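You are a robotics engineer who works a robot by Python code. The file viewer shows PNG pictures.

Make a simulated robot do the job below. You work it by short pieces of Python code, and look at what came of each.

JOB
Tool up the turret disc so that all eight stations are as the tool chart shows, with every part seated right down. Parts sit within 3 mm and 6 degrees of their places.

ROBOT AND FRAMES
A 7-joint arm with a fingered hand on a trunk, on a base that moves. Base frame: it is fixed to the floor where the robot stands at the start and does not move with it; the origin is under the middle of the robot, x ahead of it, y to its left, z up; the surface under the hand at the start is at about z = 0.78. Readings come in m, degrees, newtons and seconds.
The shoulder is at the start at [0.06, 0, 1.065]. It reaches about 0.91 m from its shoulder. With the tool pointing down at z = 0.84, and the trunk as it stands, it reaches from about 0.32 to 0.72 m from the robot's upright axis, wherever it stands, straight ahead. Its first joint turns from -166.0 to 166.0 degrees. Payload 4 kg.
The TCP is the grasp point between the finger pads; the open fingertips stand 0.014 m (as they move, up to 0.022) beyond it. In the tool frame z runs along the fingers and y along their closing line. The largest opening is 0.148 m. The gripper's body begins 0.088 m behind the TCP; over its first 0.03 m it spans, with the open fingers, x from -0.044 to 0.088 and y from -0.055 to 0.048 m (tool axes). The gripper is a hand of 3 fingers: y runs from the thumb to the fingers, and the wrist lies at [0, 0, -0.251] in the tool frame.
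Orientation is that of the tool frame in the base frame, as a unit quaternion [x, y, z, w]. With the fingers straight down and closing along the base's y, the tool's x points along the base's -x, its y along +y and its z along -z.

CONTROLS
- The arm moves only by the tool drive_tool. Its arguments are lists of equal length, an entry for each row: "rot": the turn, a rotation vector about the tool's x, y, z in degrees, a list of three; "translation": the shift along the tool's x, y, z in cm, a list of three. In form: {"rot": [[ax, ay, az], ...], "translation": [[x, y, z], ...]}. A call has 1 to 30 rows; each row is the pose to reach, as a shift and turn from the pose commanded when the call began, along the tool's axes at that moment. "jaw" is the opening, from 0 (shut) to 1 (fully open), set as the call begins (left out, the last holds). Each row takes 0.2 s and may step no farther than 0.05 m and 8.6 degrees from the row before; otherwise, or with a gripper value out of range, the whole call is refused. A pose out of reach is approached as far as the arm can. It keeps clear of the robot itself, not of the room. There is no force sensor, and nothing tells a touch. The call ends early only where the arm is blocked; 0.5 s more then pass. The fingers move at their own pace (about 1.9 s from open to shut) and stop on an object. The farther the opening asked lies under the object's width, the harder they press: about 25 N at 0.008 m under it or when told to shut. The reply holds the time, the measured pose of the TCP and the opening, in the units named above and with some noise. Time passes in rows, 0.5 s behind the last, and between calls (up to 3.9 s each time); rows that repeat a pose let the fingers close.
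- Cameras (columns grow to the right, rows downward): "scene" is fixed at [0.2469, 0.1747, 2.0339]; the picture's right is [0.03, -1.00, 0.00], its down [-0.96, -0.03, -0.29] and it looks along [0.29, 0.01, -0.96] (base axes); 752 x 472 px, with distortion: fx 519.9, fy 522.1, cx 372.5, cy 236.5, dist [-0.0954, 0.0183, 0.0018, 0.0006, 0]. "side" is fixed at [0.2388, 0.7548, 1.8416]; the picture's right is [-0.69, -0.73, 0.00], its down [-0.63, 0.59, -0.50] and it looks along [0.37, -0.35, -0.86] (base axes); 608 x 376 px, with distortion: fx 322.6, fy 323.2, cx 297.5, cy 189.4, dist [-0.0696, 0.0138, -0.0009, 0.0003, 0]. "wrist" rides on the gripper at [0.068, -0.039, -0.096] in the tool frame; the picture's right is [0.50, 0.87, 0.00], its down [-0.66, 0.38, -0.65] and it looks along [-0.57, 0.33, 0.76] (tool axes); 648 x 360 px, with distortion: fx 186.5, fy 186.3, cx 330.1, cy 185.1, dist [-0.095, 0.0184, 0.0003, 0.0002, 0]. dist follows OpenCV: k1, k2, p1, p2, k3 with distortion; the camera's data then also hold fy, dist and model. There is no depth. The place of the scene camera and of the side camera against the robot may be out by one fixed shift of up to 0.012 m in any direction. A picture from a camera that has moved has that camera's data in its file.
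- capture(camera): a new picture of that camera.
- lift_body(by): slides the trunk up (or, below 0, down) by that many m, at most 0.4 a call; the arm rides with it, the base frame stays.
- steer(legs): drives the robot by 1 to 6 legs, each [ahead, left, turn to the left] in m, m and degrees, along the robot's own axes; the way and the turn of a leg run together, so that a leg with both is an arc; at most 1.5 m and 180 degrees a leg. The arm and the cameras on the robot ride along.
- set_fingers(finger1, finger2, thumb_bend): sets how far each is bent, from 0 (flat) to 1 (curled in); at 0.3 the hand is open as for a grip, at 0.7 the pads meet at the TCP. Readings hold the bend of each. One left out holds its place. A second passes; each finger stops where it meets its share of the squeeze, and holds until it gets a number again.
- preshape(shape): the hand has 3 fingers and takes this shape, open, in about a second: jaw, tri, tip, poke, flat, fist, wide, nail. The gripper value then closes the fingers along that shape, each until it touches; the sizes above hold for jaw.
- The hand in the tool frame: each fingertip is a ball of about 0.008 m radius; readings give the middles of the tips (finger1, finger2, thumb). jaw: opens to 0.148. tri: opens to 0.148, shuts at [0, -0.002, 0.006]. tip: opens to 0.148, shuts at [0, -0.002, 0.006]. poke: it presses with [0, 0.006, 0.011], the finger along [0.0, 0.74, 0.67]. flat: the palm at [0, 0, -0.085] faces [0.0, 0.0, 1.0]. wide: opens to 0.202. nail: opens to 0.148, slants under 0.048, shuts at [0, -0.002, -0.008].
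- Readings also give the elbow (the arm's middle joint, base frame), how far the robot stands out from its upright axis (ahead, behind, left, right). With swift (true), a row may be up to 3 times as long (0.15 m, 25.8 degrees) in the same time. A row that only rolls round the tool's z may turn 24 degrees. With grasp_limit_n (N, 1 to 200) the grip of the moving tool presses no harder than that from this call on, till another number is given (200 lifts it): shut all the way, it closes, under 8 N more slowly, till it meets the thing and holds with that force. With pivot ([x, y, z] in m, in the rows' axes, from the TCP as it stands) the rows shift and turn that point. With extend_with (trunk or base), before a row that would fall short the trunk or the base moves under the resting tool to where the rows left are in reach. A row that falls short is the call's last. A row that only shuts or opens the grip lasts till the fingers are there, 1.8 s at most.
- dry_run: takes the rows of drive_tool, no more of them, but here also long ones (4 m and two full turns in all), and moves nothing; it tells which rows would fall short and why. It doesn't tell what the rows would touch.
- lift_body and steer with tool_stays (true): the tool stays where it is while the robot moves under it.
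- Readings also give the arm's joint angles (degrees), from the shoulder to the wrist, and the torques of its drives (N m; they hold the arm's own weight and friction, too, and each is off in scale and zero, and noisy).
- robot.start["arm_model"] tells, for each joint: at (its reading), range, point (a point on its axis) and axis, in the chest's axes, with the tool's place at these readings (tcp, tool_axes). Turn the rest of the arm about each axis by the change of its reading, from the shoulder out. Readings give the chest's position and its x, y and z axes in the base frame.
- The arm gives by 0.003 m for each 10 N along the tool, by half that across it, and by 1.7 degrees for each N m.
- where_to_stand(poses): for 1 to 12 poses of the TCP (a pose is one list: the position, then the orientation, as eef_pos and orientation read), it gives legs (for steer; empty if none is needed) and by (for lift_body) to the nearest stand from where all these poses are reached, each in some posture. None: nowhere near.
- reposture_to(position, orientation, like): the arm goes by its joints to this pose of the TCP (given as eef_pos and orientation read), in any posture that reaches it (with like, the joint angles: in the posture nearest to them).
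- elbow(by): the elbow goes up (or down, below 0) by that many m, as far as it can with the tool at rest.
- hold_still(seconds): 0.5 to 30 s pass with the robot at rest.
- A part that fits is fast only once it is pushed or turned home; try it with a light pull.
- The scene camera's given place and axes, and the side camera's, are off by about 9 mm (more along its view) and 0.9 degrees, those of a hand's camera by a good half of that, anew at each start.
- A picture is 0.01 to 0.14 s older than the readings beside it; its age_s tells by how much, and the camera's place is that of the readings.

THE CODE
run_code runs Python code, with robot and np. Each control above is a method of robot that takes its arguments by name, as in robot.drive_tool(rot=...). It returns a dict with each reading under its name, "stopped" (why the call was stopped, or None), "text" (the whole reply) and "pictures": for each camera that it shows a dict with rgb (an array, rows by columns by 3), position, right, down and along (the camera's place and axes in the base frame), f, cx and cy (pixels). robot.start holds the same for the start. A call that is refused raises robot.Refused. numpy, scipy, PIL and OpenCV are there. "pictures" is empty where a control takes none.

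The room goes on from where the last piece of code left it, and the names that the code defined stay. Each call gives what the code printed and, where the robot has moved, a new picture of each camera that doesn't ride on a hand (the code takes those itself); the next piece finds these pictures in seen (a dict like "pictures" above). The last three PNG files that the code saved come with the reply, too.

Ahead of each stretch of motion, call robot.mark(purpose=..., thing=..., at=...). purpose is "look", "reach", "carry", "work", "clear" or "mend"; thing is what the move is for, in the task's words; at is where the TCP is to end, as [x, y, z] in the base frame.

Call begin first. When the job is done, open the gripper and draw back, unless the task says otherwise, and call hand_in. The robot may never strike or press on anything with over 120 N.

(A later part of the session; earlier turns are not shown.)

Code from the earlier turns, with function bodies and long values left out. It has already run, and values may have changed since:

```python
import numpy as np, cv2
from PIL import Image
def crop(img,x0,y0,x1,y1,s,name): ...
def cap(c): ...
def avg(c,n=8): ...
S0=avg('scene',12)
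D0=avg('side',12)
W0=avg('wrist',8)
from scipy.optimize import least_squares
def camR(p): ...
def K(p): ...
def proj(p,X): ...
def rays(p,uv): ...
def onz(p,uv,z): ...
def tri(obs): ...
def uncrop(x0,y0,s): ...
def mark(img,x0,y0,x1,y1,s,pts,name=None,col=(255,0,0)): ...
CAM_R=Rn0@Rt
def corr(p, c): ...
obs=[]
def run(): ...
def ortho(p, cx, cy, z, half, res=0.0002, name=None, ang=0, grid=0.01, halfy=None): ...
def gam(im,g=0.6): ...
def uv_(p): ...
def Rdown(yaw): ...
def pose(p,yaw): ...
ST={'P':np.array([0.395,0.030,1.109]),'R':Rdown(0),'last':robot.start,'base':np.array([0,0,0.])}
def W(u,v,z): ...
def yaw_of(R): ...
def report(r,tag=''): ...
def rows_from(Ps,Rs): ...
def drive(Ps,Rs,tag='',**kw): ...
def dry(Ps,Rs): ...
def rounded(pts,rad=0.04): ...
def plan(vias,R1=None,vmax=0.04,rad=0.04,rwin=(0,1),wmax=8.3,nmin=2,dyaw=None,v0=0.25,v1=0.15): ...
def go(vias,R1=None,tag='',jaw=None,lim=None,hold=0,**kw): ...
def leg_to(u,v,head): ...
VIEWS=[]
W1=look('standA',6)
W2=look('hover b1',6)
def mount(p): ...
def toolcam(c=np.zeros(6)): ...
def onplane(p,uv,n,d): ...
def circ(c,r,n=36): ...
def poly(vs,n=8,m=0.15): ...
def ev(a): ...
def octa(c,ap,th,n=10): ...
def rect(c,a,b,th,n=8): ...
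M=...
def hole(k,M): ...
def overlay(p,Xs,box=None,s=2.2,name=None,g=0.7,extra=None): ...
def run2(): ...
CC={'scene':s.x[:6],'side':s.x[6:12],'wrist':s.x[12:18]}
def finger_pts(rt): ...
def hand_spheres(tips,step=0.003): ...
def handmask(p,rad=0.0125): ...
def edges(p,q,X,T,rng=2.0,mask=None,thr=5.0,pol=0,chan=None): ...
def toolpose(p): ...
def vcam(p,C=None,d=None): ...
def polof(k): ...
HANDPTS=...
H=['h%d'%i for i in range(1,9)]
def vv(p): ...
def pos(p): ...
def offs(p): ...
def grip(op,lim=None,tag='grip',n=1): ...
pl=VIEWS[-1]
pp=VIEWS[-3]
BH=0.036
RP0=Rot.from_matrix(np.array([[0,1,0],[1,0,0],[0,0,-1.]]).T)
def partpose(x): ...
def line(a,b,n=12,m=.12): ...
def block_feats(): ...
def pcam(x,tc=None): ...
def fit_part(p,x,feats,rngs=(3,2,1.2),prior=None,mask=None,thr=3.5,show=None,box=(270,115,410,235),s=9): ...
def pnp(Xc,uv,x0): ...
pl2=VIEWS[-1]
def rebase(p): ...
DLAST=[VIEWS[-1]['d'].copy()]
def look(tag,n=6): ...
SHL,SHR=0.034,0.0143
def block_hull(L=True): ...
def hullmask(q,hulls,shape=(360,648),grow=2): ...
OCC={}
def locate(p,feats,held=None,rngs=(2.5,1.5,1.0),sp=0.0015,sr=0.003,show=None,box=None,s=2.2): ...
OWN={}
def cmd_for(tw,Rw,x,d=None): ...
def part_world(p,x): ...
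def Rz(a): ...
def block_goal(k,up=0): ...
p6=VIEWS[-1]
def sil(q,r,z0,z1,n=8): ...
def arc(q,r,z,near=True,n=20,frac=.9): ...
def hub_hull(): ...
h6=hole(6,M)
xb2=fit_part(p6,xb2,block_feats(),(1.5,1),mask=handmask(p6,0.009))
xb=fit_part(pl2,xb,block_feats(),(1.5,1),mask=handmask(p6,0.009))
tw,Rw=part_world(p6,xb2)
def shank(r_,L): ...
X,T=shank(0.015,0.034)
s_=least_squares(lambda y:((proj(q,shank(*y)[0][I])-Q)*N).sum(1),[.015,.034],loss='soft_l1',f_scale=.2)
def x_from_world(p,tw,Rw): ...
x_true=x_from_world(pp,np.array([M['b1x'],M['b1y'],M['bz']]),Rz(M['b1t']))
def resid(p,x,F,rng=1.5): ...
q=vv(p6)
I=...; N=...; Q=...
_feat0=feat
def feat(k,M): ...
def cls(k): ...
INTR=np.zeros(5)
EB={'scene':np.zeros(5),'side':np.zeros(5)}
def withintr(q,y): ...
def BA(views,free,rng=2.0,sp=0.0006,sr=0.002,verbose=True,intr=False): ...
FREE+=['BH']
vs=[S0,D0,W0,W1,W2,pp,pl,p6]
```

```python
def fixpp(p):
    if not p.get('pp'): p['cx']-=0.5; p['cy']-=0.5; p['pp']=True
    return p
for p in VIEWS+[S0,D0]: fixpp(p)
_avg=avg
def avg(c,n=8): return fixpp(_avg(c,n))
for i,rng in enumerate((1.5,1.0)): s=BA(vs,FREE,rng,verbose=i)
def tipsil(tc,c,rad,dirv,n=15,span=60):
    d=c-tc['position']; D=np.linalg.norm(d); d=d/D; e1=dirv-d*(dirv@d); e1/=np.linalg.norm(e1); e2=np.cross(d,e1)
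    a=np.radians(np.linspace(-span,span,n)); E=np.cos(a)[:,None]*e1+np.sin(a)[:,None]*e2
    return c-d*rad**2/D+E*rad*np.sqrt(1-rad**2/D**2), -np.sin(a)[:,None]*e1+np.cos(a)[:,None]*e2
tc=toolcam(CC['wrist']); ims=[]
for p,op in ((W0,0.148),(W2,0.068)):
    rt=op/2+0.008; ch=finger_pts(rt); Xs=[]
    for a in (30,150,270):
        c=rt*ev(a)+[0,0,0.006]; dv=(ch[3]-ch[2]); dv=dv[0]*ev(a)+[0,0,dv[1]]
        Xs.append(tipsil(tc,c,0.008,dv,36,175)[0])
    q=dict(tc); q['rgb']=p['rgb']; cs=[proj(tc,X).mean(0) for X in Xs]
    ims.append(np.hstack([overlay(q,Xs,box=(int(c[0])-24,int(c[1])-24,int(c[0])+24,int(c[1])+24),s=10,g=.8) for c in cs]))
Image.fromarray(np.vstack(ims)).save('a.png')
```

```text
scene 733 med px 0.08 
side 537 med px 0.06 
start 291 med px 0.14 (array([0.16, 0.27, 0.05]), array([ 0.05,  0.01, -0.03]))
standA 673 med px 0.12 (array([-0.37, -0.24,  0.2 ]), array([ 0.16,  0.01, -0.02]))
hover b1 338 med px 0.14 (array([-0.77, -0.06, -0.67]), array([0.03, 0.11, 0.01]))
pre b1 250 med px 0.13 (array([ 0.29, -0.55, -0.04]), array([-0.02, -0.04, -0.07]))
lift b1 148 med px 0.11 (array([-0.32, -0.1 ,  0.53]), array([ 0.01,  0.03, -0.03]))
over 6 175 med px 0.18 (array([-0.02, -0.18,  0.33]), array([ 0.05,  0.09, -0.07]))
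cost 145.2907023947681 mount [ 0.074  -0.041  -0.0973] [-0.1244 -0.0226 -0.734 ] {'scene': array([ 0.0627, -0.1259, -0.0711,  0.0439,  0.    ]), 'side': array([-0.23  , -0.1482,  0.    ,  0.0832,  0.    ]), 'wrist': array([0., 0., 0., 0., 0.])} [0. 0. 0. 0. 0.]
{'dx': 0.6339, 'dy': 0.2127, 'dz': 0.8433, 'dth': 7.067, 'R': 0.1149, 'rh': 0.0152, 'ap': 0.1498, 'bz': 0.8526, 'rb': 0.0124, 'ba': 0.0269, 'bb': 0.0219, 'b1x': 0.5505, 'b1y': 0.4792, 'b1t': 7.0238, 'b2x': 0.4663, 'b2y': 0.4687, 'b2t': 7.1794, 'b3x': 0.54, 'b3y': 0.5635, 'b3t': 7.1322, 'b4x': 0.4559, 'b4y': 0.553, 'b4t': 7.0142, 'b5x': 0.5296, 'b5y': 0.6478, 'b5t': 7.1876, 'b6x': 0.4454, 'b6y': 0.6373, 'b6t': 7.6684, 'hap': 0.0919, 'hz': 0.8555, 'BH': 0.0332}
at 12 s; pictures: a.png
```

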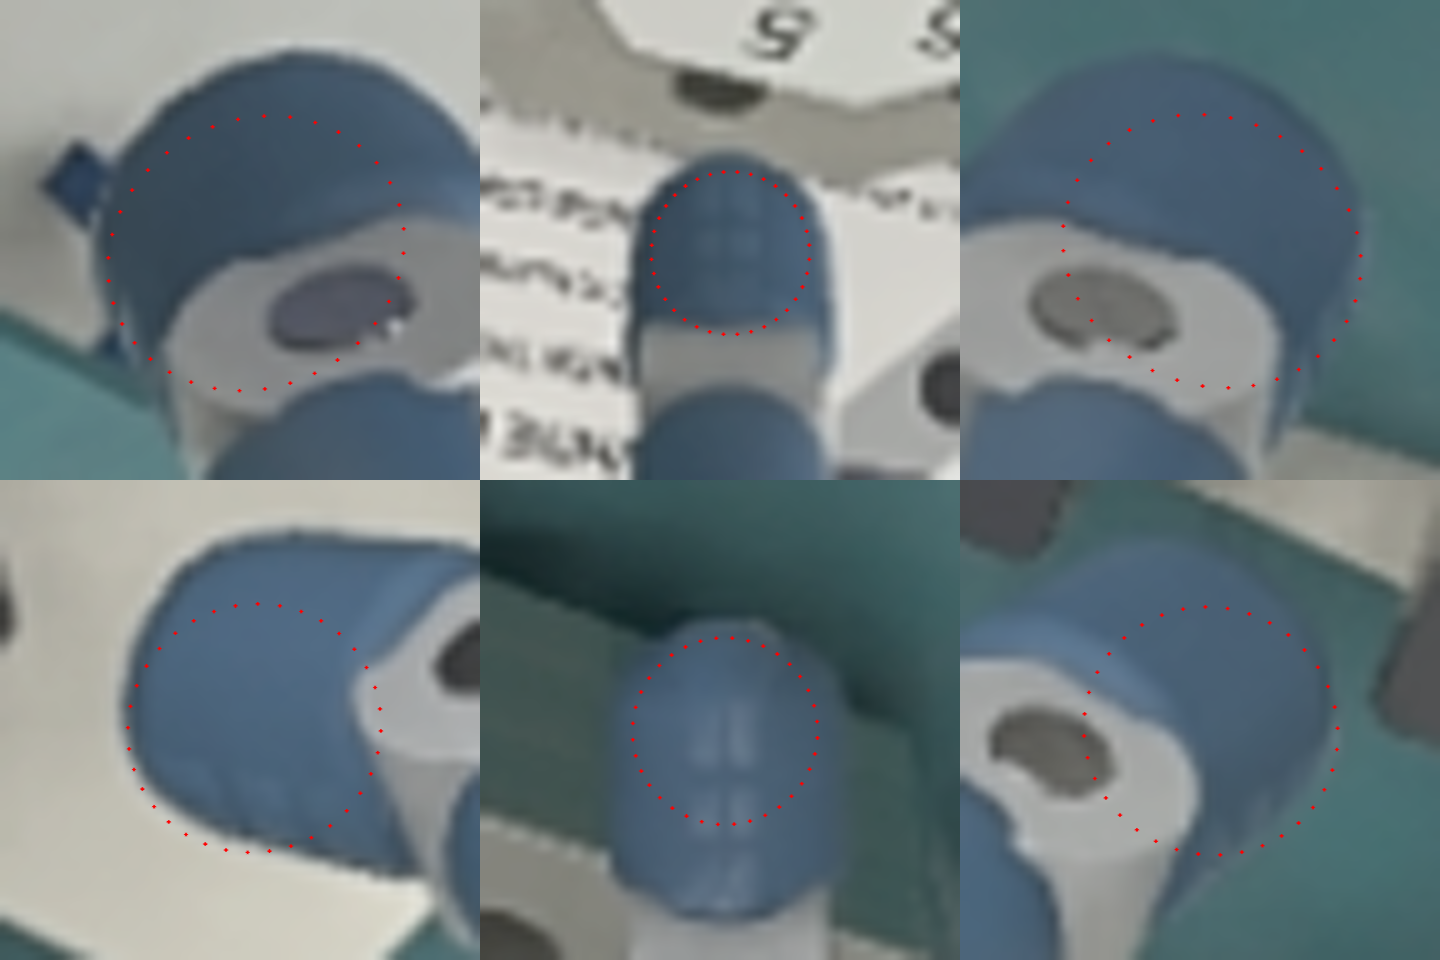

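```python
def shift_z(dz):
    CC['wrist'][:3]+=CAM_R@np.array([0,0,dz])
    for k in ('dz','bz','hz','pz','sz'): M[k]+=dz
    CC['scene'][:3]+=camR(S0)@np.array([0,0,dz]); CC['side'][:3]+=camR(D0)@np.array([0,0,dz]); OCC['hub']=hub_hull()
# camera further back along the tool (-z) = higher over the table; the pictures then show the world higher unless it is lowered with it
print('before',toolcam(CC['wrist'])['position'],M['dz'],vcam(p6)['position'])
tcz=toolcam(CC['wrist']); ims=[]
for dz in (-0.003,0.003):
  tc=dict(tcz); tc['position']=tcz['position']+[0,0,dz]
  for p,op in ((W2,0.068),):
    rt=op/2+0.008; ch=finger_pts(rt); Xs=[]
    for a in (30,150,270):
        c=rt*ev(a)+[0,0,0.006]; dv=(ch[3]-ch[2]); dv=dv[0]*ev(a)+[0,0,dv[1]]
        Xs.append(tipsil(tc,c,0.008,dv,36,175)[0])
    q=dict(tc); q['rgb']=p['rgb']; cs=[proj(tc,X).mean(0) for X in Xs]
    ims.append(np.hstack([overlay(q,Xs,box=(int(c[0])-24,int(c[1])-24,int(c[0])+24,int(c[1])+24),s=10,g=.8) for c in cs]))
Image.fromarray(np.vstack(ims)).save('a.png')
# table height from the chart's lower corners and the tray's foot
for nm in ('chartBL','chartBR','white','orange','yellow','blue','red','green','p1','p2'):
    o=[(vcam(p),uv) for p,k,uv,s_ in obs if k==nm]; print(nm,tri(o))
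```

```text
before [ 0.074  -0.041  -0.0973] 0.8433358998331794 [0.7023 0.3976 1.0125]
chartBL (array([0.7727, 0.5341, 0.7796]), [[0.3, 0.8], [-0.1, 0.6], [-0.6, 0.7], [0.1, -0.1]])
chartBR (array([0.8245, 0.1175, 0.785 ]), [[-0.2, 0.4], [-0.2, -0.5], [0.1, -0.3]])
white (array([ 0.8366, -0.0959,  0.8145]), [[0.1, 0.2], [-0.1, 0.1], [-0.2, -0.3], [2.0, 1.1], [-0.1, 0.5]])
orange (array([ 0.7492, -0.0193,  0.8165]), [[-0.0, 0.1], [0.1, 0.0], [-0.3, 1.0], [-0.3, -0.4]])
yellow (array([0.942 , 0.0664, 0.8156]), [[0.0, 0.6], [-0.3, 0.0], [-0.2, 0.1], [-0.1, 0.1]])
blue (array([0.8425, 0.7164, 0.8142]), [[-0.9, -0.1], [0.3, 0.1], [-0.1, 0.2], [-0.3, -0.3]])
red (array([ 0.5581, -0.399 ,  0.8171]), [[0.1, 0.1], [0.2, 0.2]])
green (array([ 1.1094, -0.3246,  0.8135]), [[-0.3, 0.3], [-0.1, -0.1], [-0.3, -0.0]])
p1 (array([0.6247, 0.5743, 0.8298]), [[0.1, 0.2], [-0.2, 0.2], [-0.0, 0.8], [-2.3, 0.4]])
p2 (array([0.6148, 0.6587, 0.8283]), [[0.4, 0.2], [0.0, 0.3], [-0.1, 0.5]])
at 12 s; pictures: a.png
```

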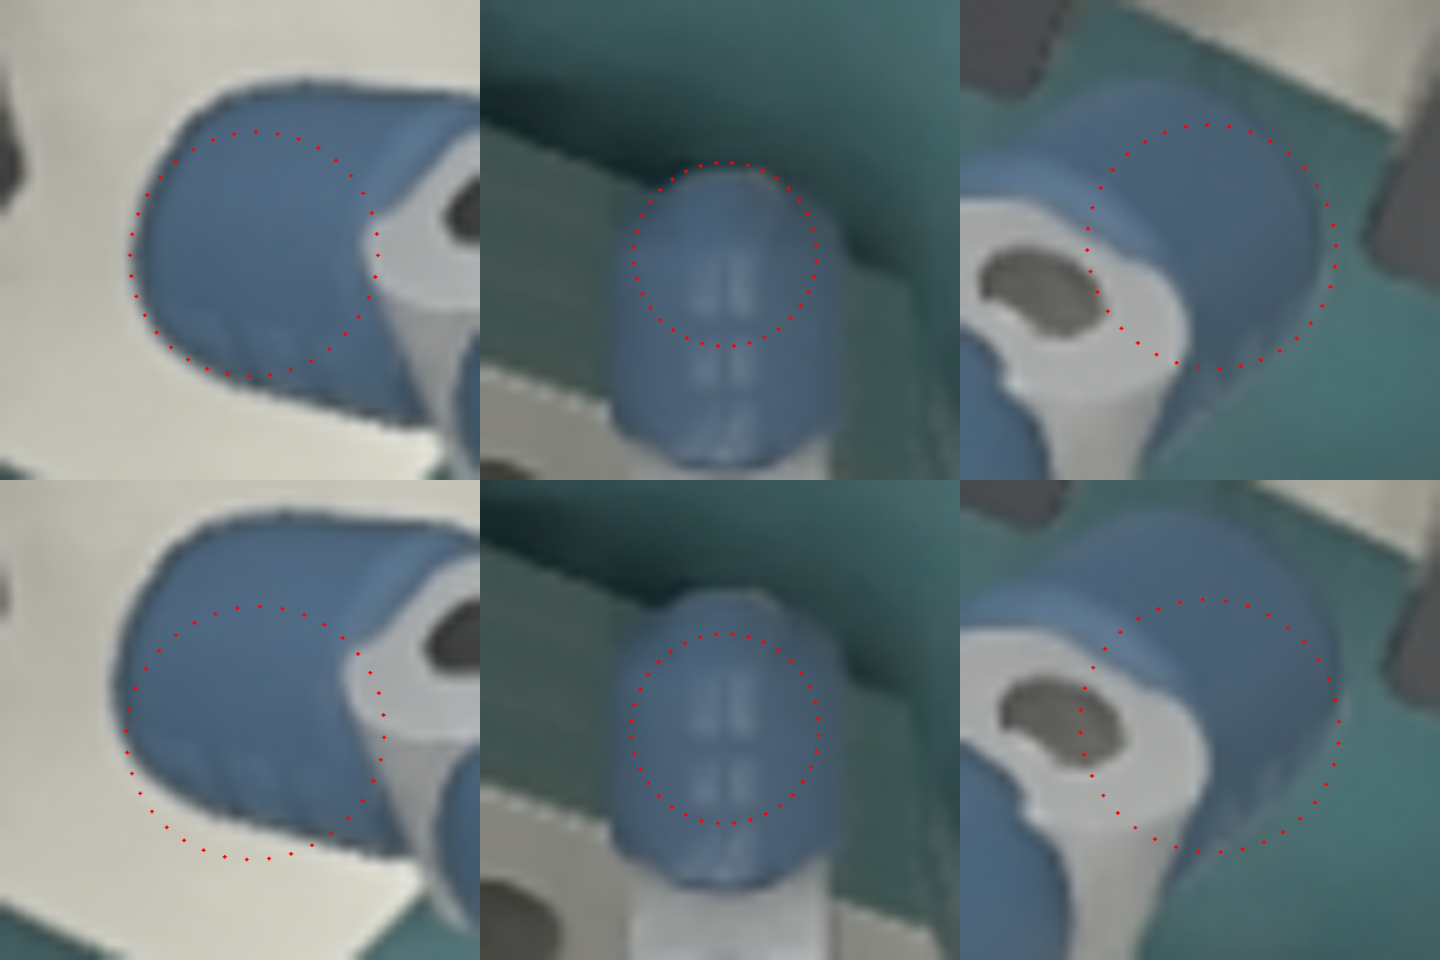

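```python
def shift_z(dz):
    CC['wrist'][:3]+=CAM_R@np.array([0,0,-dz])
    for k in ('dz','bz','hz','pz','sz'): M[k]+=dz
    CC['scene'][:3]+=camR(S0)@np.array([0,0,dz]); CC['side'][:3]+=camR(D0)@np.array([0,0,dz]); OCC['hub']=hub_hull()
shift_z(0.0014)
tc=toolcam(CC['wrist']); Xk=np.array([-0.0363,0.021,0.006]); HANDPTS=[(Xk,proj(tc,Xk)[0],np.array([1.0,0.3]))]
s=BA(vs,FREE,1.0)
BHv=0.0332; BH=0.034
def block_feats():
    a,b=0.0269,0.0219
    return {'bore':(*circ([0,0,0],0.0124,48),1),
      'far_long':(*line([-a,-b,0],[a,-b,0],14),0),'far_short':(*line([a,-b,0],[a,b,0],14),0),
      'near_short':(*line([-a,b,0],[-a,-b,0],10),0),'near_long':(*line([a,b,0],[-a,b,0],12),0),
      'bot_long':(*line([a,b,-BHv],[-a,b,-BHv],20),0),'bot_short':(*line([-a,b,-BHv],[-a,-b,-BHv],14),0)}
x_true=x_from_world(pp,np.array([M['b1x'],M['b1y'],M['bz']]),Rz(M['b1t'])); print('true',x_true[:3]*1000,np.degrees(x_true[3:]))
xe=fit_part(pp,x_true,block_feats(),(1.5,1),mask=handmask(pp,0.009))
DLAST[0]=p6['d'].copy(); h6=hole(6,M)
xb2=fit_part(p6,xb2,block_feats(),(2,1.5,1),mask=handmask(p6,0.009))
xb=fit_part(pl2,xb,block_feats(),(2,1.5,1),mask=handmask(p6,0.009))
resid(p6,xb2,block_feats(),1.0)
q=pcam(xb)
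X,T=shank(0.015,0.036); I,Q,N=edges(pl2,q,X,T,1.5,hullmask(q,block_hull(False),grow=1),thr=15)
s_=least_squares(lambda y:((proj(q,shank(*y)[0][I])-Q)*N).sum(1),[.015,.034],loss='soft_l1',f_scale=.2); print(s_.x,np.round(s_.fun,2),I)
tw,Rw=part_world(p6,xb2); print('shank tip - hole',(tw+Rw.apply([0,0,-BH-SHL])-h6)*1000,(Rw*block_goal(6)[1].inv()).as_rotvec(degrees=True))
```

```text
scene 733 med px 0.08 
side 538 med px 0.06 
start 291 med px 0.14 (array([0.16, 0.29, 0.04]), array([ 0.05,  0.01, -0.03]))
standA 673 med px 0.12 (array([-0.3 , -0.28,  0.18]), array([ 0.16,  0.01, -0.03]))
hover b1 334 med px 0.14 (array([-0.81, -0.07, -0.67]), array([0.03, 0.1 , 0.  ]))
pre b1 248 med px 0.14 (array([ 0.27, -0.56, -0.04]), array([-0.02, -0.04, -0.08]))
lift b1 147 med px 0.10 (array([-0.34, -0.12,  0.51]), array([ 0.02,  0.03, -0.04]))
over 6 172 med px 0.18 (array([-0.  , -0.18,  0.34]), array([ 0.05,  0.09, -0.08]))
cost 145.16297353366724 mount [ 0.074  -0.0408 -0.0987] [-0.1253 -0.0153 -0.7439] {'scene': array([ 0.0619, -0.1268, -0.0699,  0.0432,  0.    ]), 'side': array([-0.2297, -0.1488,  0.    ,  0.0835,  0.    ]), 'wrist': array([0., 0., 0., 0., 0.])} [0. 0. 0. 0. 0.]
{'dx': 0.6339, 'dy': 0.2127, 'dz': 0.8447, 'dth': 7.0483, 'R': 0.1149, 'rh': 0.0152, 'ap': 0.1497, 'bz': 0.8539, 'rb': 0.0124, 'ba': 0.0269, 'bb': 0.0219, 'b1x': 0.5506, 'b1y': 0.4793, 'b1t': 7.0039, 'b2x': 0.4664, 'b2y': 0.4688, 'b2t': 7.1596, 'b3x': 0.5401, 'b3y': 0.5636, 'b3t': 7.1084, 'b4x': 0.456, 'b4y': 0.5531, 'b4t': 7.0002, 'b5x': 0.5298, 'b5y': 0.6478, 'b5t': 7.1808, 'b6x': 0.4456, 'b6y': 0.6374, 'b6t': 7.6408, 'hap': 0.0919, 'hz': 0.8569, 'BH': 0.0332}
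true [ 0.4103 -0.5106 -5.7994] [0.218  0.1047 0.1041]
 in hand mm [ 0.4  -0.47 -5.73] deg [0.35 0.29 0.07] n 115 med 0.11 sd [0.12 0.09 0.17] [0.22 0.18 0.25]
 in hand mm [ 0.44 10.29 -4.48] deg [ 6.46  0.34 -0.3 ] n 94 med 0.08 sd [0.14 0.1  0.19] [0.22 0.24 0.35]
 in hand mm [ 0.3   9.92 -4.67] deg [ 6.87  0.52 -0.3 ] n 94 med 0.09 sd [0.14 0.1  0.2 ] [0.21 0.27 0.36]
bore 38 -0.1 [-0.  -0.1 -0.1  0.   0.1  0.1 -0.   0.1  0.1 -0.1 -0.  -0.2  0.1  0.1 -0.1  0.1 -0.  -0.  -0.1 -0.  -0.2 -0.2 -0.1 -0.1 -0.4 -0.1 -0.1 -0.2 -0.1  0.  -0.3
 -0.1 -0.4 -0.3 -0.4 -0.3 -0.2 -0.2]
far_long 8 0.05 [-0.1  0.   0.1  0.1  0.2 -0.   0.   0.1]
far_short 14 0.02 [-0.1 -0.1  0.1  0.   0.   0.  -0.  -0.   0.1  0.1  0.1  0.1  0.1  0.1]
near_short 8 0.11 [ 0.2  0.2  0.2  0.2  0.   0.  -0.  -0.1]
near_long 5 -0.14 [-0.5 -0.4  0.   0.1  0.1]
bot_long 14 0.01 [ 0.3 -0.  -0.2 -0.1 -0.1  0.5 -0.1 -0.2 -0.1  0.   0.2  0.  -0.1  0. ]
bot_short 7 0.07 [ 0.6  0.  -0.1 -0.1  0.1 -0.   0. ]
[0.0145 0.034 ] [ 0.04  0.08  0.07  0.08  0.06  0.06  0.06  0.07  0.04 -1.52  0.12  0.14  0.1   0.03] [  0   1   2   3   4   5   6   7   8  13 116 117 118 119]
shank tip - hole [ 0.7819  1.9806 11.4472] [ 1.3932 -0.2616 -0.0343]
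at 12 s; pictures: none, as the robot has not moved
```

```python
BH=0.0335; SHL=0.0345
def blk_check(p,x,k,feats=None,show=False):
    x=fit_part(p,x,block_feats(),(3,1.5,1),mask=handmask(p,0.009),show='a.png' if show else None)
    locate(p,feats or H+['oct','hub'],held=hullmask(pcam(x),block_hull()),show='b.png' if show else None); p['occ']=dict(OCC)
    tw,Rw=part_world(p,x); print(' tip-hole',np.round((tw+Rw.apply([0,0,-BH-SHL])-hole(k,M))*1000,2),'top-goal',np.round((tw-block_goal(k)[0])*1000,2),'deg',np.round((Rw*block_goal(k)[1].inv()).as_rotvec(degrees=True),2))
    return x
Pa,Ra=cmd_for(*block_goal(6,SHL+0.004),xb2); Pb,_=cmd_for(*block_goal(6,SHL-0.005),xb2)
r=drive([Pa,Pa+(Pb-Pa)*.35,Pa+(Pb-Pa)*.7,Pb],[Ra]*4,'enter 6')
p=look('enter 6'); xb3=blk_check(p,xb2,6,show=True)
```

```text
enter 6 t 13.7 pos [0.6966 0.3096 0.9013] err mm [-0.1  0.4 -0.5] deg [ 0.08 -0.01 -0.03] open 0.0426 stopped None
   q [-2.2, 34.3, -11.6, 94.9, 3.1, 46.3, 36.0] tq [1.69, -19.97, -2.53, -6.95, -0.53, -0.38, 0.02] trunk [-0.5, 0.09]
 in hand mm [ 0.44 10.37 -4.26] deg [ 6.38  0.94 -0.12] n 91 med 0.09 sd [0.14 0.11 0.2 ] [0.22 0.24 0.37]
 hand off mm [-0.55 -0.81 -0.1 ] deg [-0.04 -0.06 -0.07] n 162 med 0.14 sd [0.17 0.11 0.23] [0.07 0.06 0.06]
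 tip-hole [ 0.24 -0.28 -5.61] top-goal [-0.47 -0.68 28.89] deg [ 0.34 -0.6  -0.13]
at 14 s; pictures: scene, side, a.png, b.png
```

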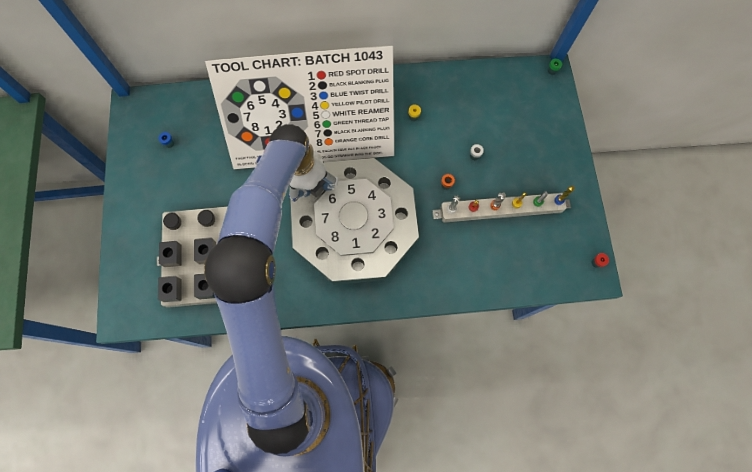

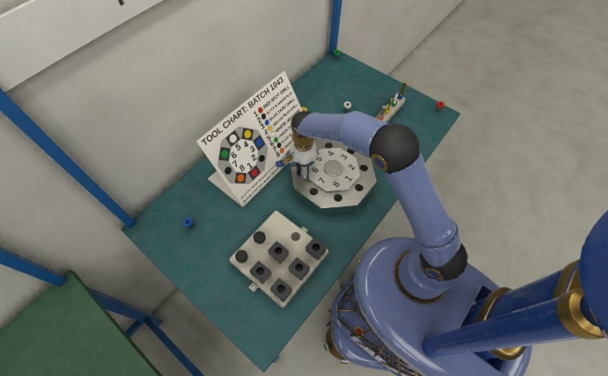

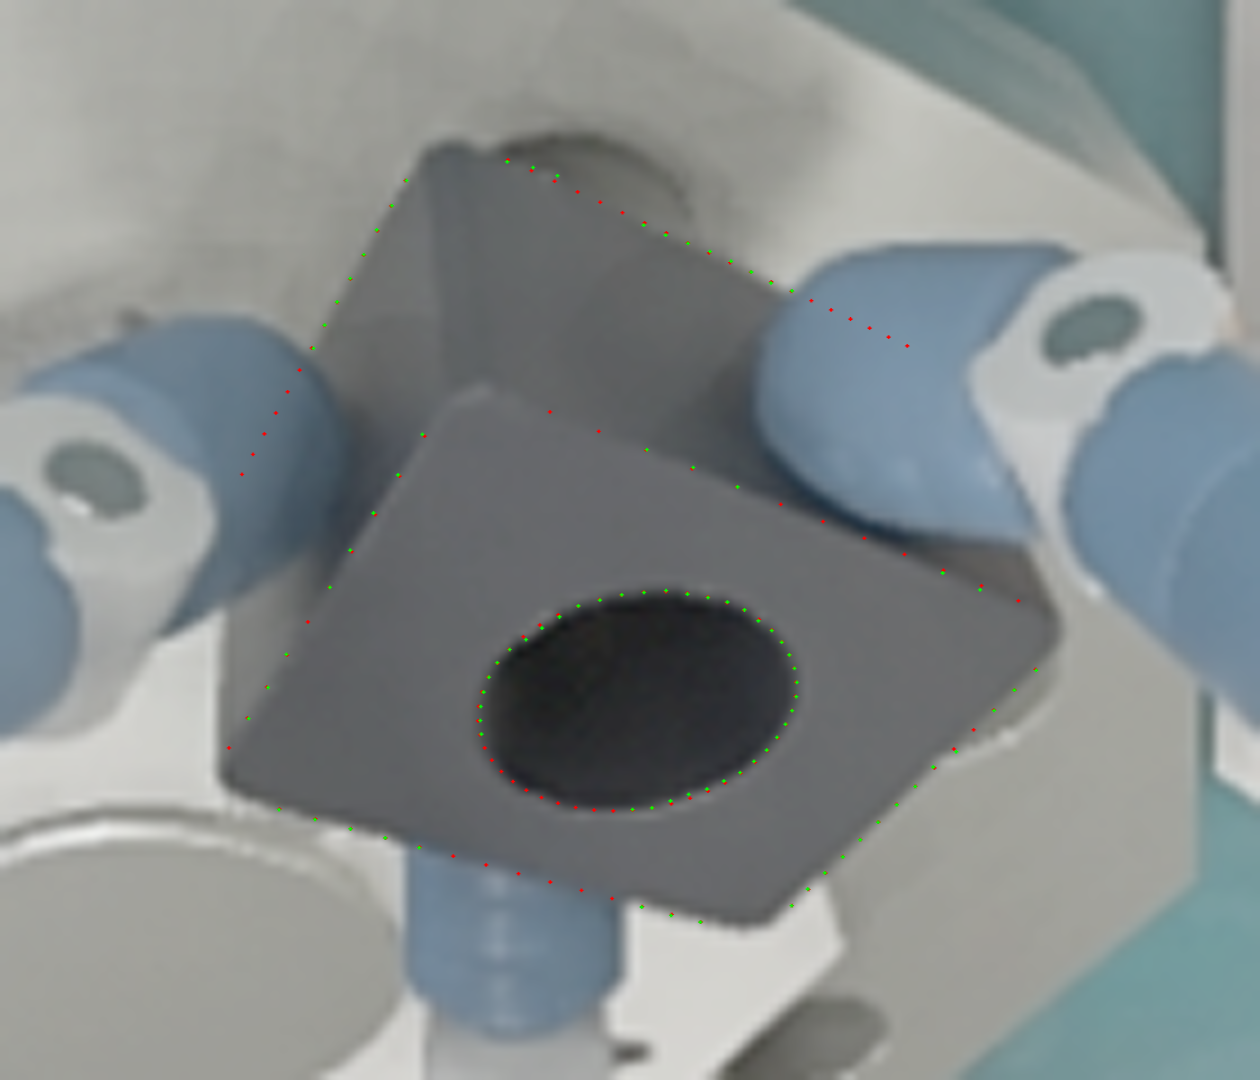

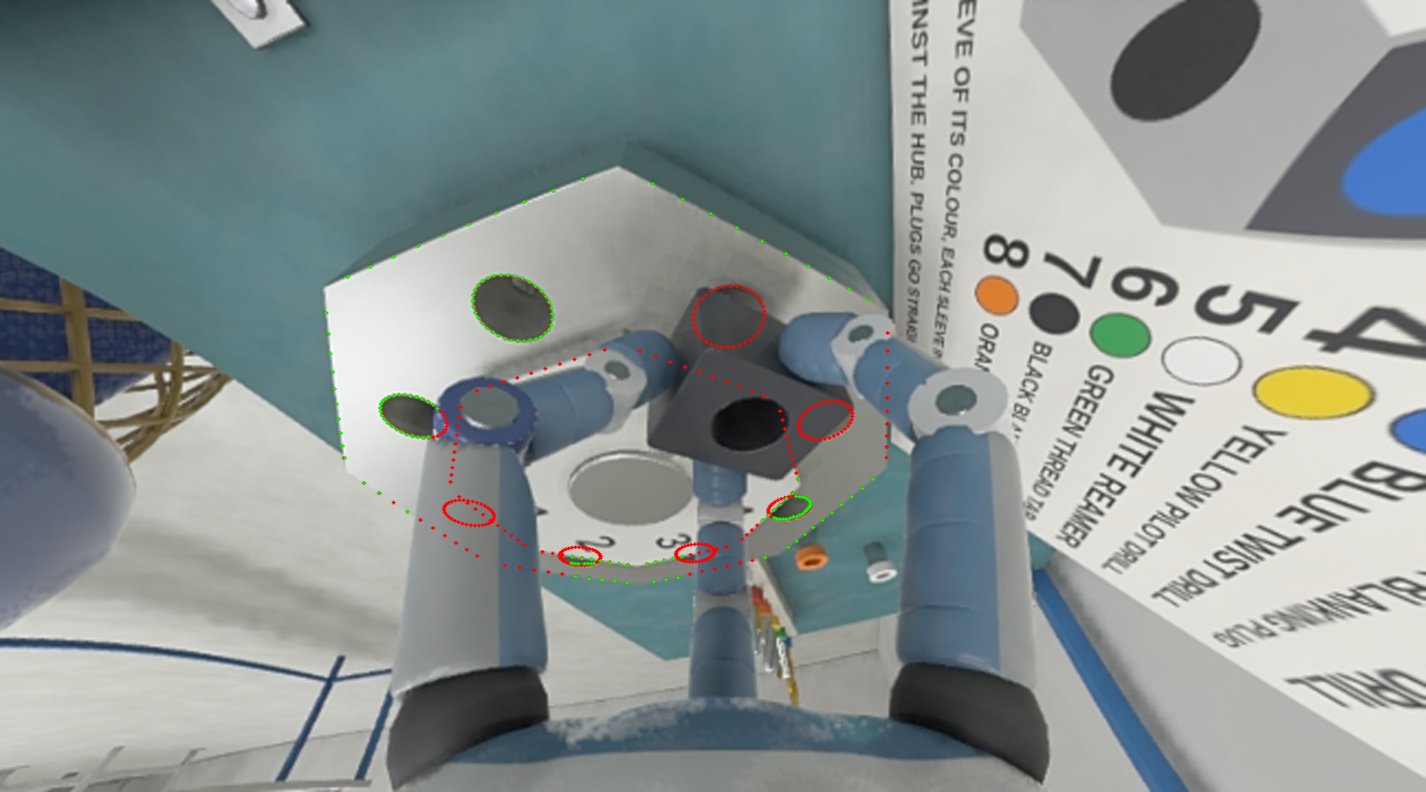

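```python
Pb,Rb=cmd_for(*block_goal(6,-0.002),xb3)
r=go([Pb],Rb,'seat 6',vmax=0.008,v0=.6,v1=.3,rwin=(0,.5))
p=look('seat 6'); xb4=blk_check(p,xb3,6,show=True); print(r['fingertips'])
```

```text
seat 6 t 15.0 pos [0.6974 0.31   0.8731] err mm [0.3 0.2 2.2] deg [-0.04 -0.19 -0.19] open 0.0431 stopped None
   q [-2.3, 37.4, -11.4, 95.4, 3.3, 43.2, 36.3] tq [0.84, -17.69, -1.6, -4.76, -0.23, 0.22, 0.04] trunk [-0.5, 0.09]
 in hand mm [ 0.36 10.58 -4.54] deg [ 6.62  1.25 -0.23] n 90 med 0.10 sd [0.14 0.11 0.21] [0.21 0.24 0.34]
 hand off mm [-0.78 -0.89  1.96] deg [-0.02 -0.28 -0.21] n 177 med 0.17 sd [0.14 0.11 0.15] [0.06 0.05 0.06]
 tip-hole [  0.08   0.22 -34.11] top-goal [-0.17 -0.27  0.39] deg [ 0.41 -0.21 -0.02]
[[0.0264, 0.0138, 0.0048], [-0.0264, 0.0138, 0.0057], [0.0001, -0.0236, 0.0047]]
at 15 s; pictures: scene, side, a.png, b.png
```

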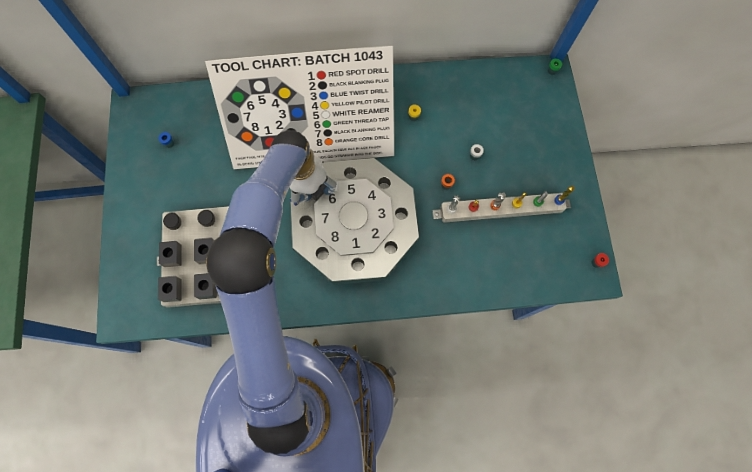

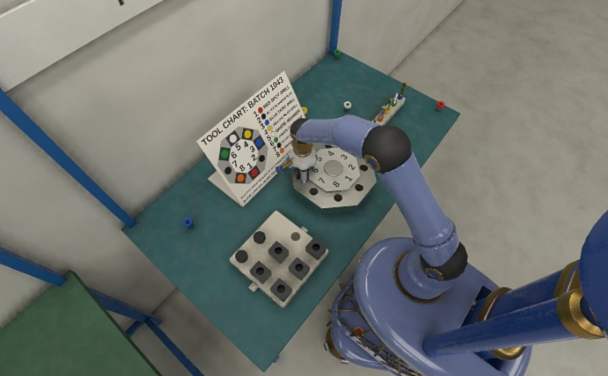

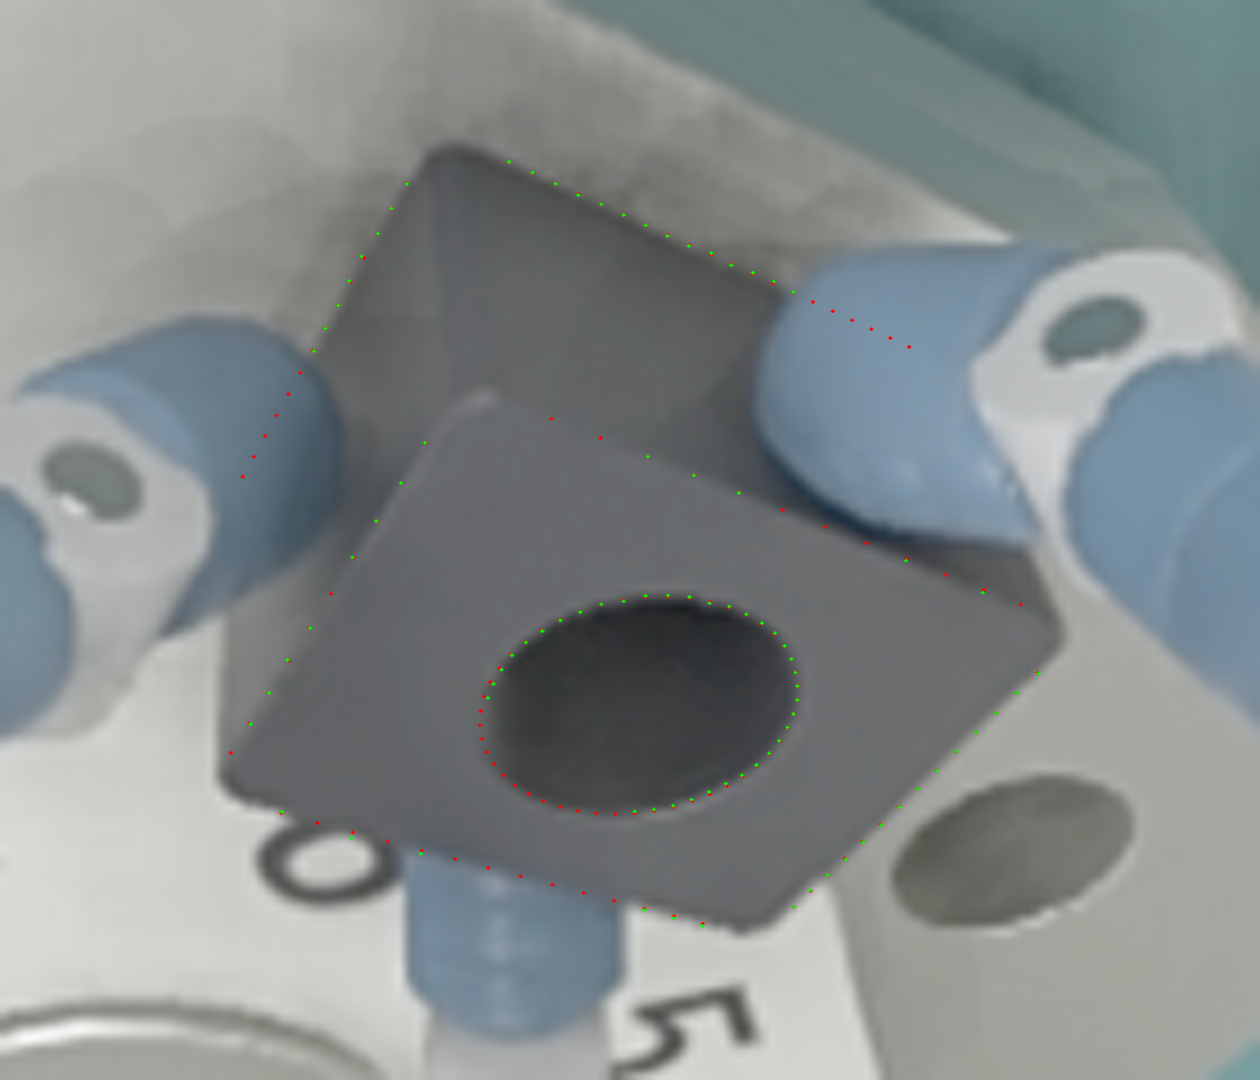

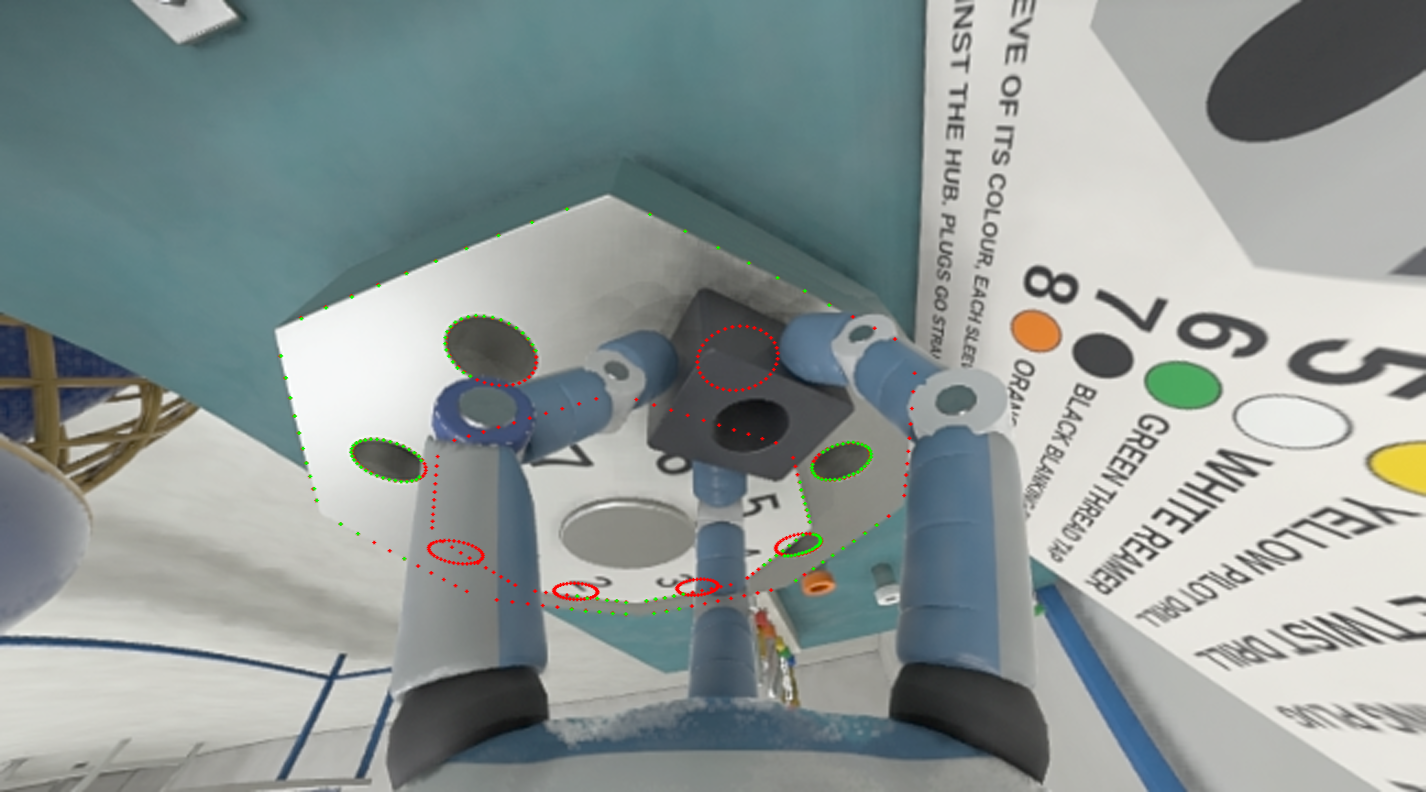

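```python
BH=0.034
robot.mark(purpose='work',thing='press the block home in station 6 and try it with a light pull',at=ST['P'].tolist())
P0=ST['P'].copy()
r=drive([P0-[0,0,0.002],P0-[0,0,0.004]],[ST['R']]*2,'press 6')
p=look('press 6'); DLAST[0][2]+=0.003; p['d']=DLAST[0].copy(); xb5=blk_check(p,xb4,6)
r=drive([P0+[0,0,0.001],P0+[0,0,0.0045]],[ST['R']]*2,'pull 6')
DLAST[0][2]=0; p=look('pull 6'); xb6=blk_check(p,xb5,6,show=True)
```

```text
press 6 t 15.7 pos [0.6967 0.3102 0.8724] err mm [-0.4  0.4  5.5] deg [-0.14 -0.49 -0.08] open 0.0438 stopped None
   q [-2.4, 37.5, -11.4, 95.4, 3.3, 42.9, 36.4] tq [0.18, -13.51, -1.44, -3.24, -0.16, -0.25, 0.11] trunk [-0.5, 0.09]
 in hand mm [ 0.04 10.73 -5.15] deg [ 6.78  1.21 -0.08] n 96 med 0.09 sd [0.13 0.11 0.21] [0.21 0.23 0.33]
 hand off mm [-0.6  -0.68  5.27] deg [-0.08 -0.47 -0.24] n 176 med 0.16 sd [0.15 0.11 0.15] [0.06 0.05 0.06]
 tip-hole [  0.16   0.15 -34.64] top-goal [-0.14 -0.36 -0.14] deg [ 0.42 -0.26 -0.2 ]
pull 6 t 17.2 pos [0.6968 0.31   0.8768] err mm [-0.3  0.2  1.4] deg [-0.09 -0.09 -0.2 ] open 0.0435 stopped None
   q [-2.4, 37.0, -11.5, 95.2, 3.2, 43.9, 36.4] tq [0.7, -19.42, -1.96, -6.57, -0.31, -0.23, 0.04] trunk [-0.5, 0.09]
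 in hand mm [ 0.07 10.46 -4.27] deg [5.91 0.99 0.06] n 91 med 0.07 sd [0.13 0.11 0.2 ] [0.21 0.22 0.33]
 hand off mm [-0.9  -0.42  1.52] deg [-0.07 -0.28 -0.22] n 173 med 0.19 sd [0.15 0.11 0.16] [0.06 0.05 0.06]
 tip-hole [  0.2   -0.3  -30.83] top-goal [-0.54  0.02  3.67] deg [-0.27 -0.62 -0.32]
at 17 s; pictures: scene, side, a.png, b.png
```

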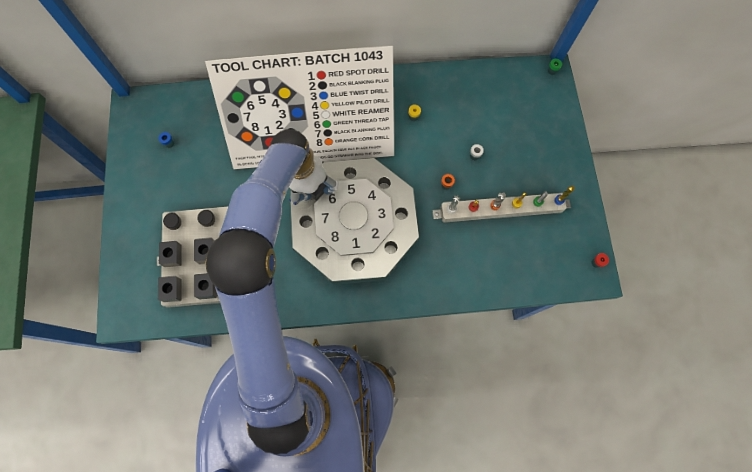

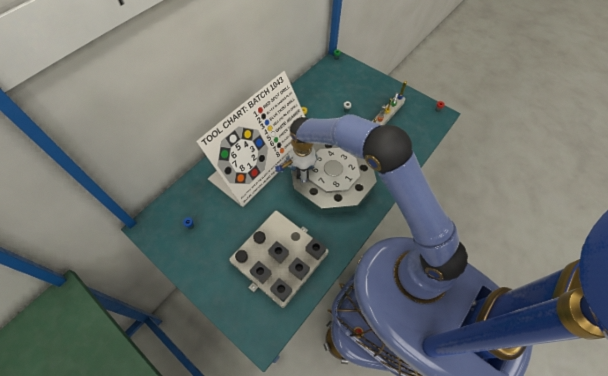

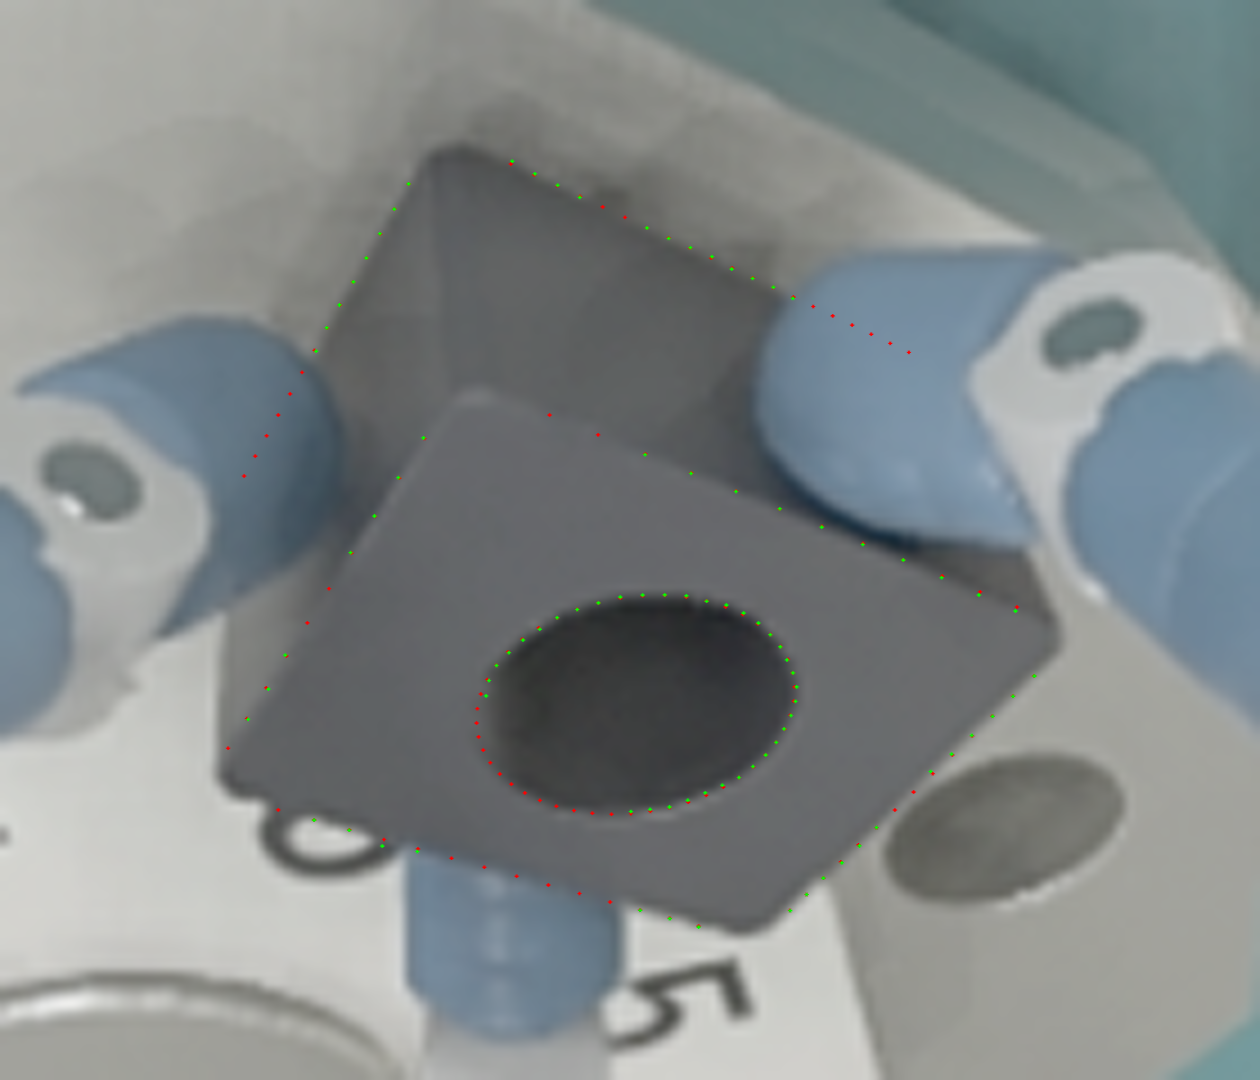

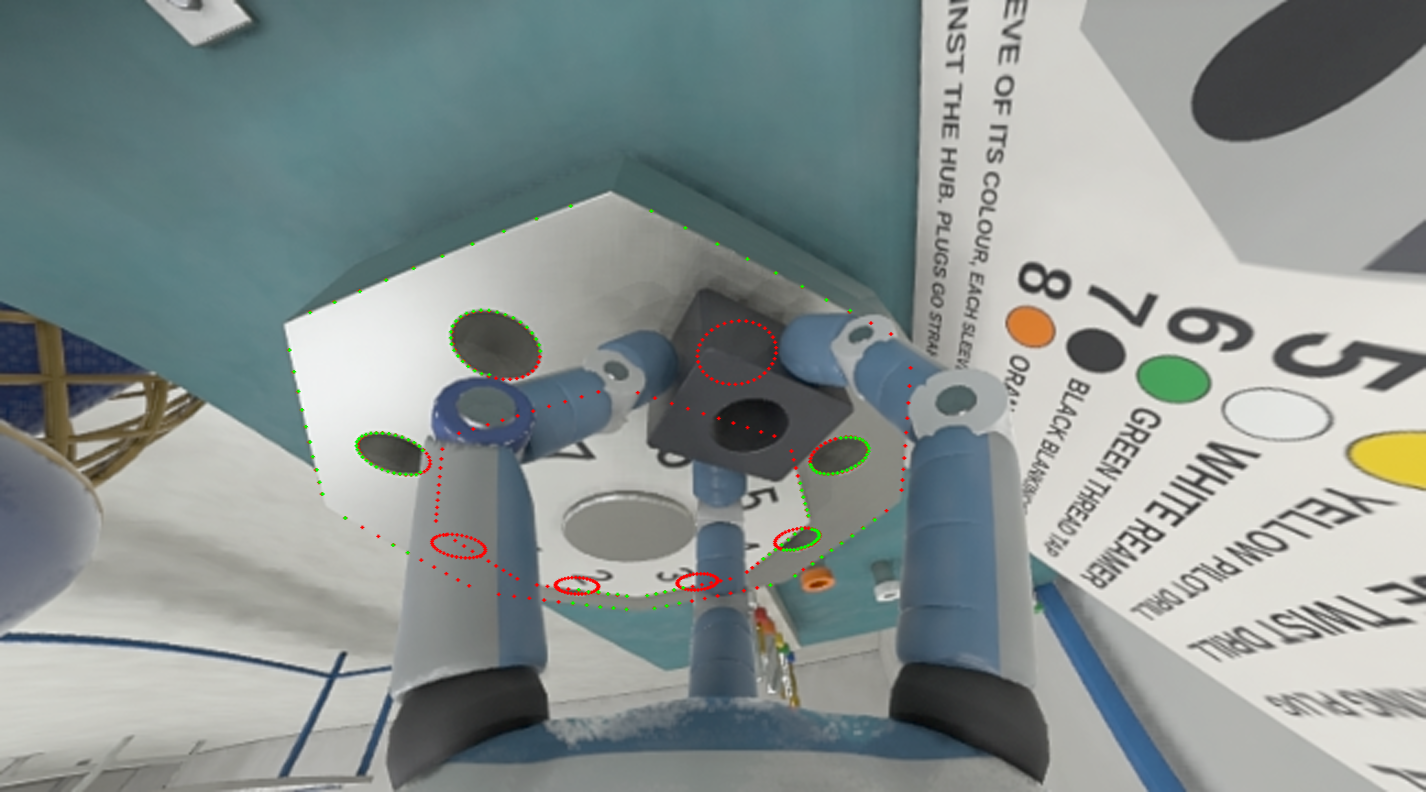

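```python
robot.mark(purpose='work',thing='press the block down in station 6',at=P0.tolist())
r=drive([P0+[0.0003,0,0.001],P0+[0.0003,0,-0.001]],[ST['R']]*2,'reseat 6')
def release(op,up,thing,dv=None,R1=None):
    tgt=ST['P']+(np.array([0,0,up]) if dv is None else dv)
    robot.mark(purpose='clear',thing=thing,at=tgt.tolist())
    Ps,Rs=plan([tgt],R1,vmax=0.02,v0=.3,v1=.5)
    return drive([ST['P']]+Ps,[ST['R']]+Rs,'release',jaw=op/0.148)
r=release(0.064,0.04,'holder block in station 6')
def placed_block(k):
    t,R_=block_goal(k); OCC['B%d'%k]=[t+R_.apply(block_hull(False)[0])]
def verify_block(k,show=None):
    DLAST[0][2]=0; DLAST[0][3:5]=0; placed_block(k)
    p=look('after %d'%k); locate(p,H+['oct','hub']); p['occ']=dict(OCC)
    x=fit_part(p,x_from_world(p,*block_goal(k)),block_feats(),(2,1.2,1),mask=handmask(p,0.011),show=show,box=(260,70,420,210),s=8)
    tw,Rw=part_world(p,x); print(' placed',k,np.round((tw-block_goal(k)[0])*1000,2),np.round((Rw*block_goal(k)[1].inv()).as_rotvec(degrees=True),2))
    return p
p=verify_block(6,'a.png')
```

```text
reseat 6 t 17.8 pos [0.6981 0.3094 0.8716] err mm [ 0.7 -0.4  1.7] deg [-0.04 -0.19 -0.19] open 0.044 stopped None
   q [-2.3, 37.5, -11.4, 95.3, 3.3, 43.2, 36.4] tq [0.26, -17.33, -1.32, -4.64, -0.12, 0.01, 0.04] trunk [-0.5, 0.09]
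release t 20.4 pos [0.6979 0.3095 0.9093] err mm [ 0.5 -0.3 -0.6] deg [-0.09 -0.09 -0.2 ] open 0.064 stopped None
   q [-2.8, 34.1, -12.0, 93.7, 2.6, 48.3, 36.6] tq [0.32, -15.71, -1.24, -4.96, -0.12, -0.22, 0.04] trunk [-0.5, 0.09]
 hand off mm [-0.44 -0.8  -0.08] deg [-0.16 -0.17 -0.23] n 188 med 0.13 sd [0.17 0.12 0.17] [0.06 0.06 0.06]
 in hand mm [ 0.62  6.17 32.09] deg [6.82 1.9  0.03] n 118 med 0.10 sd [0.14 0.11 0.26] [0.25 0.24 0.31]
 placed 6 [ 0.08 -0.31 -0.04] [ 0.92 -0.35 -0.26]
at 20 s; pictures: scene, side, a.png
```

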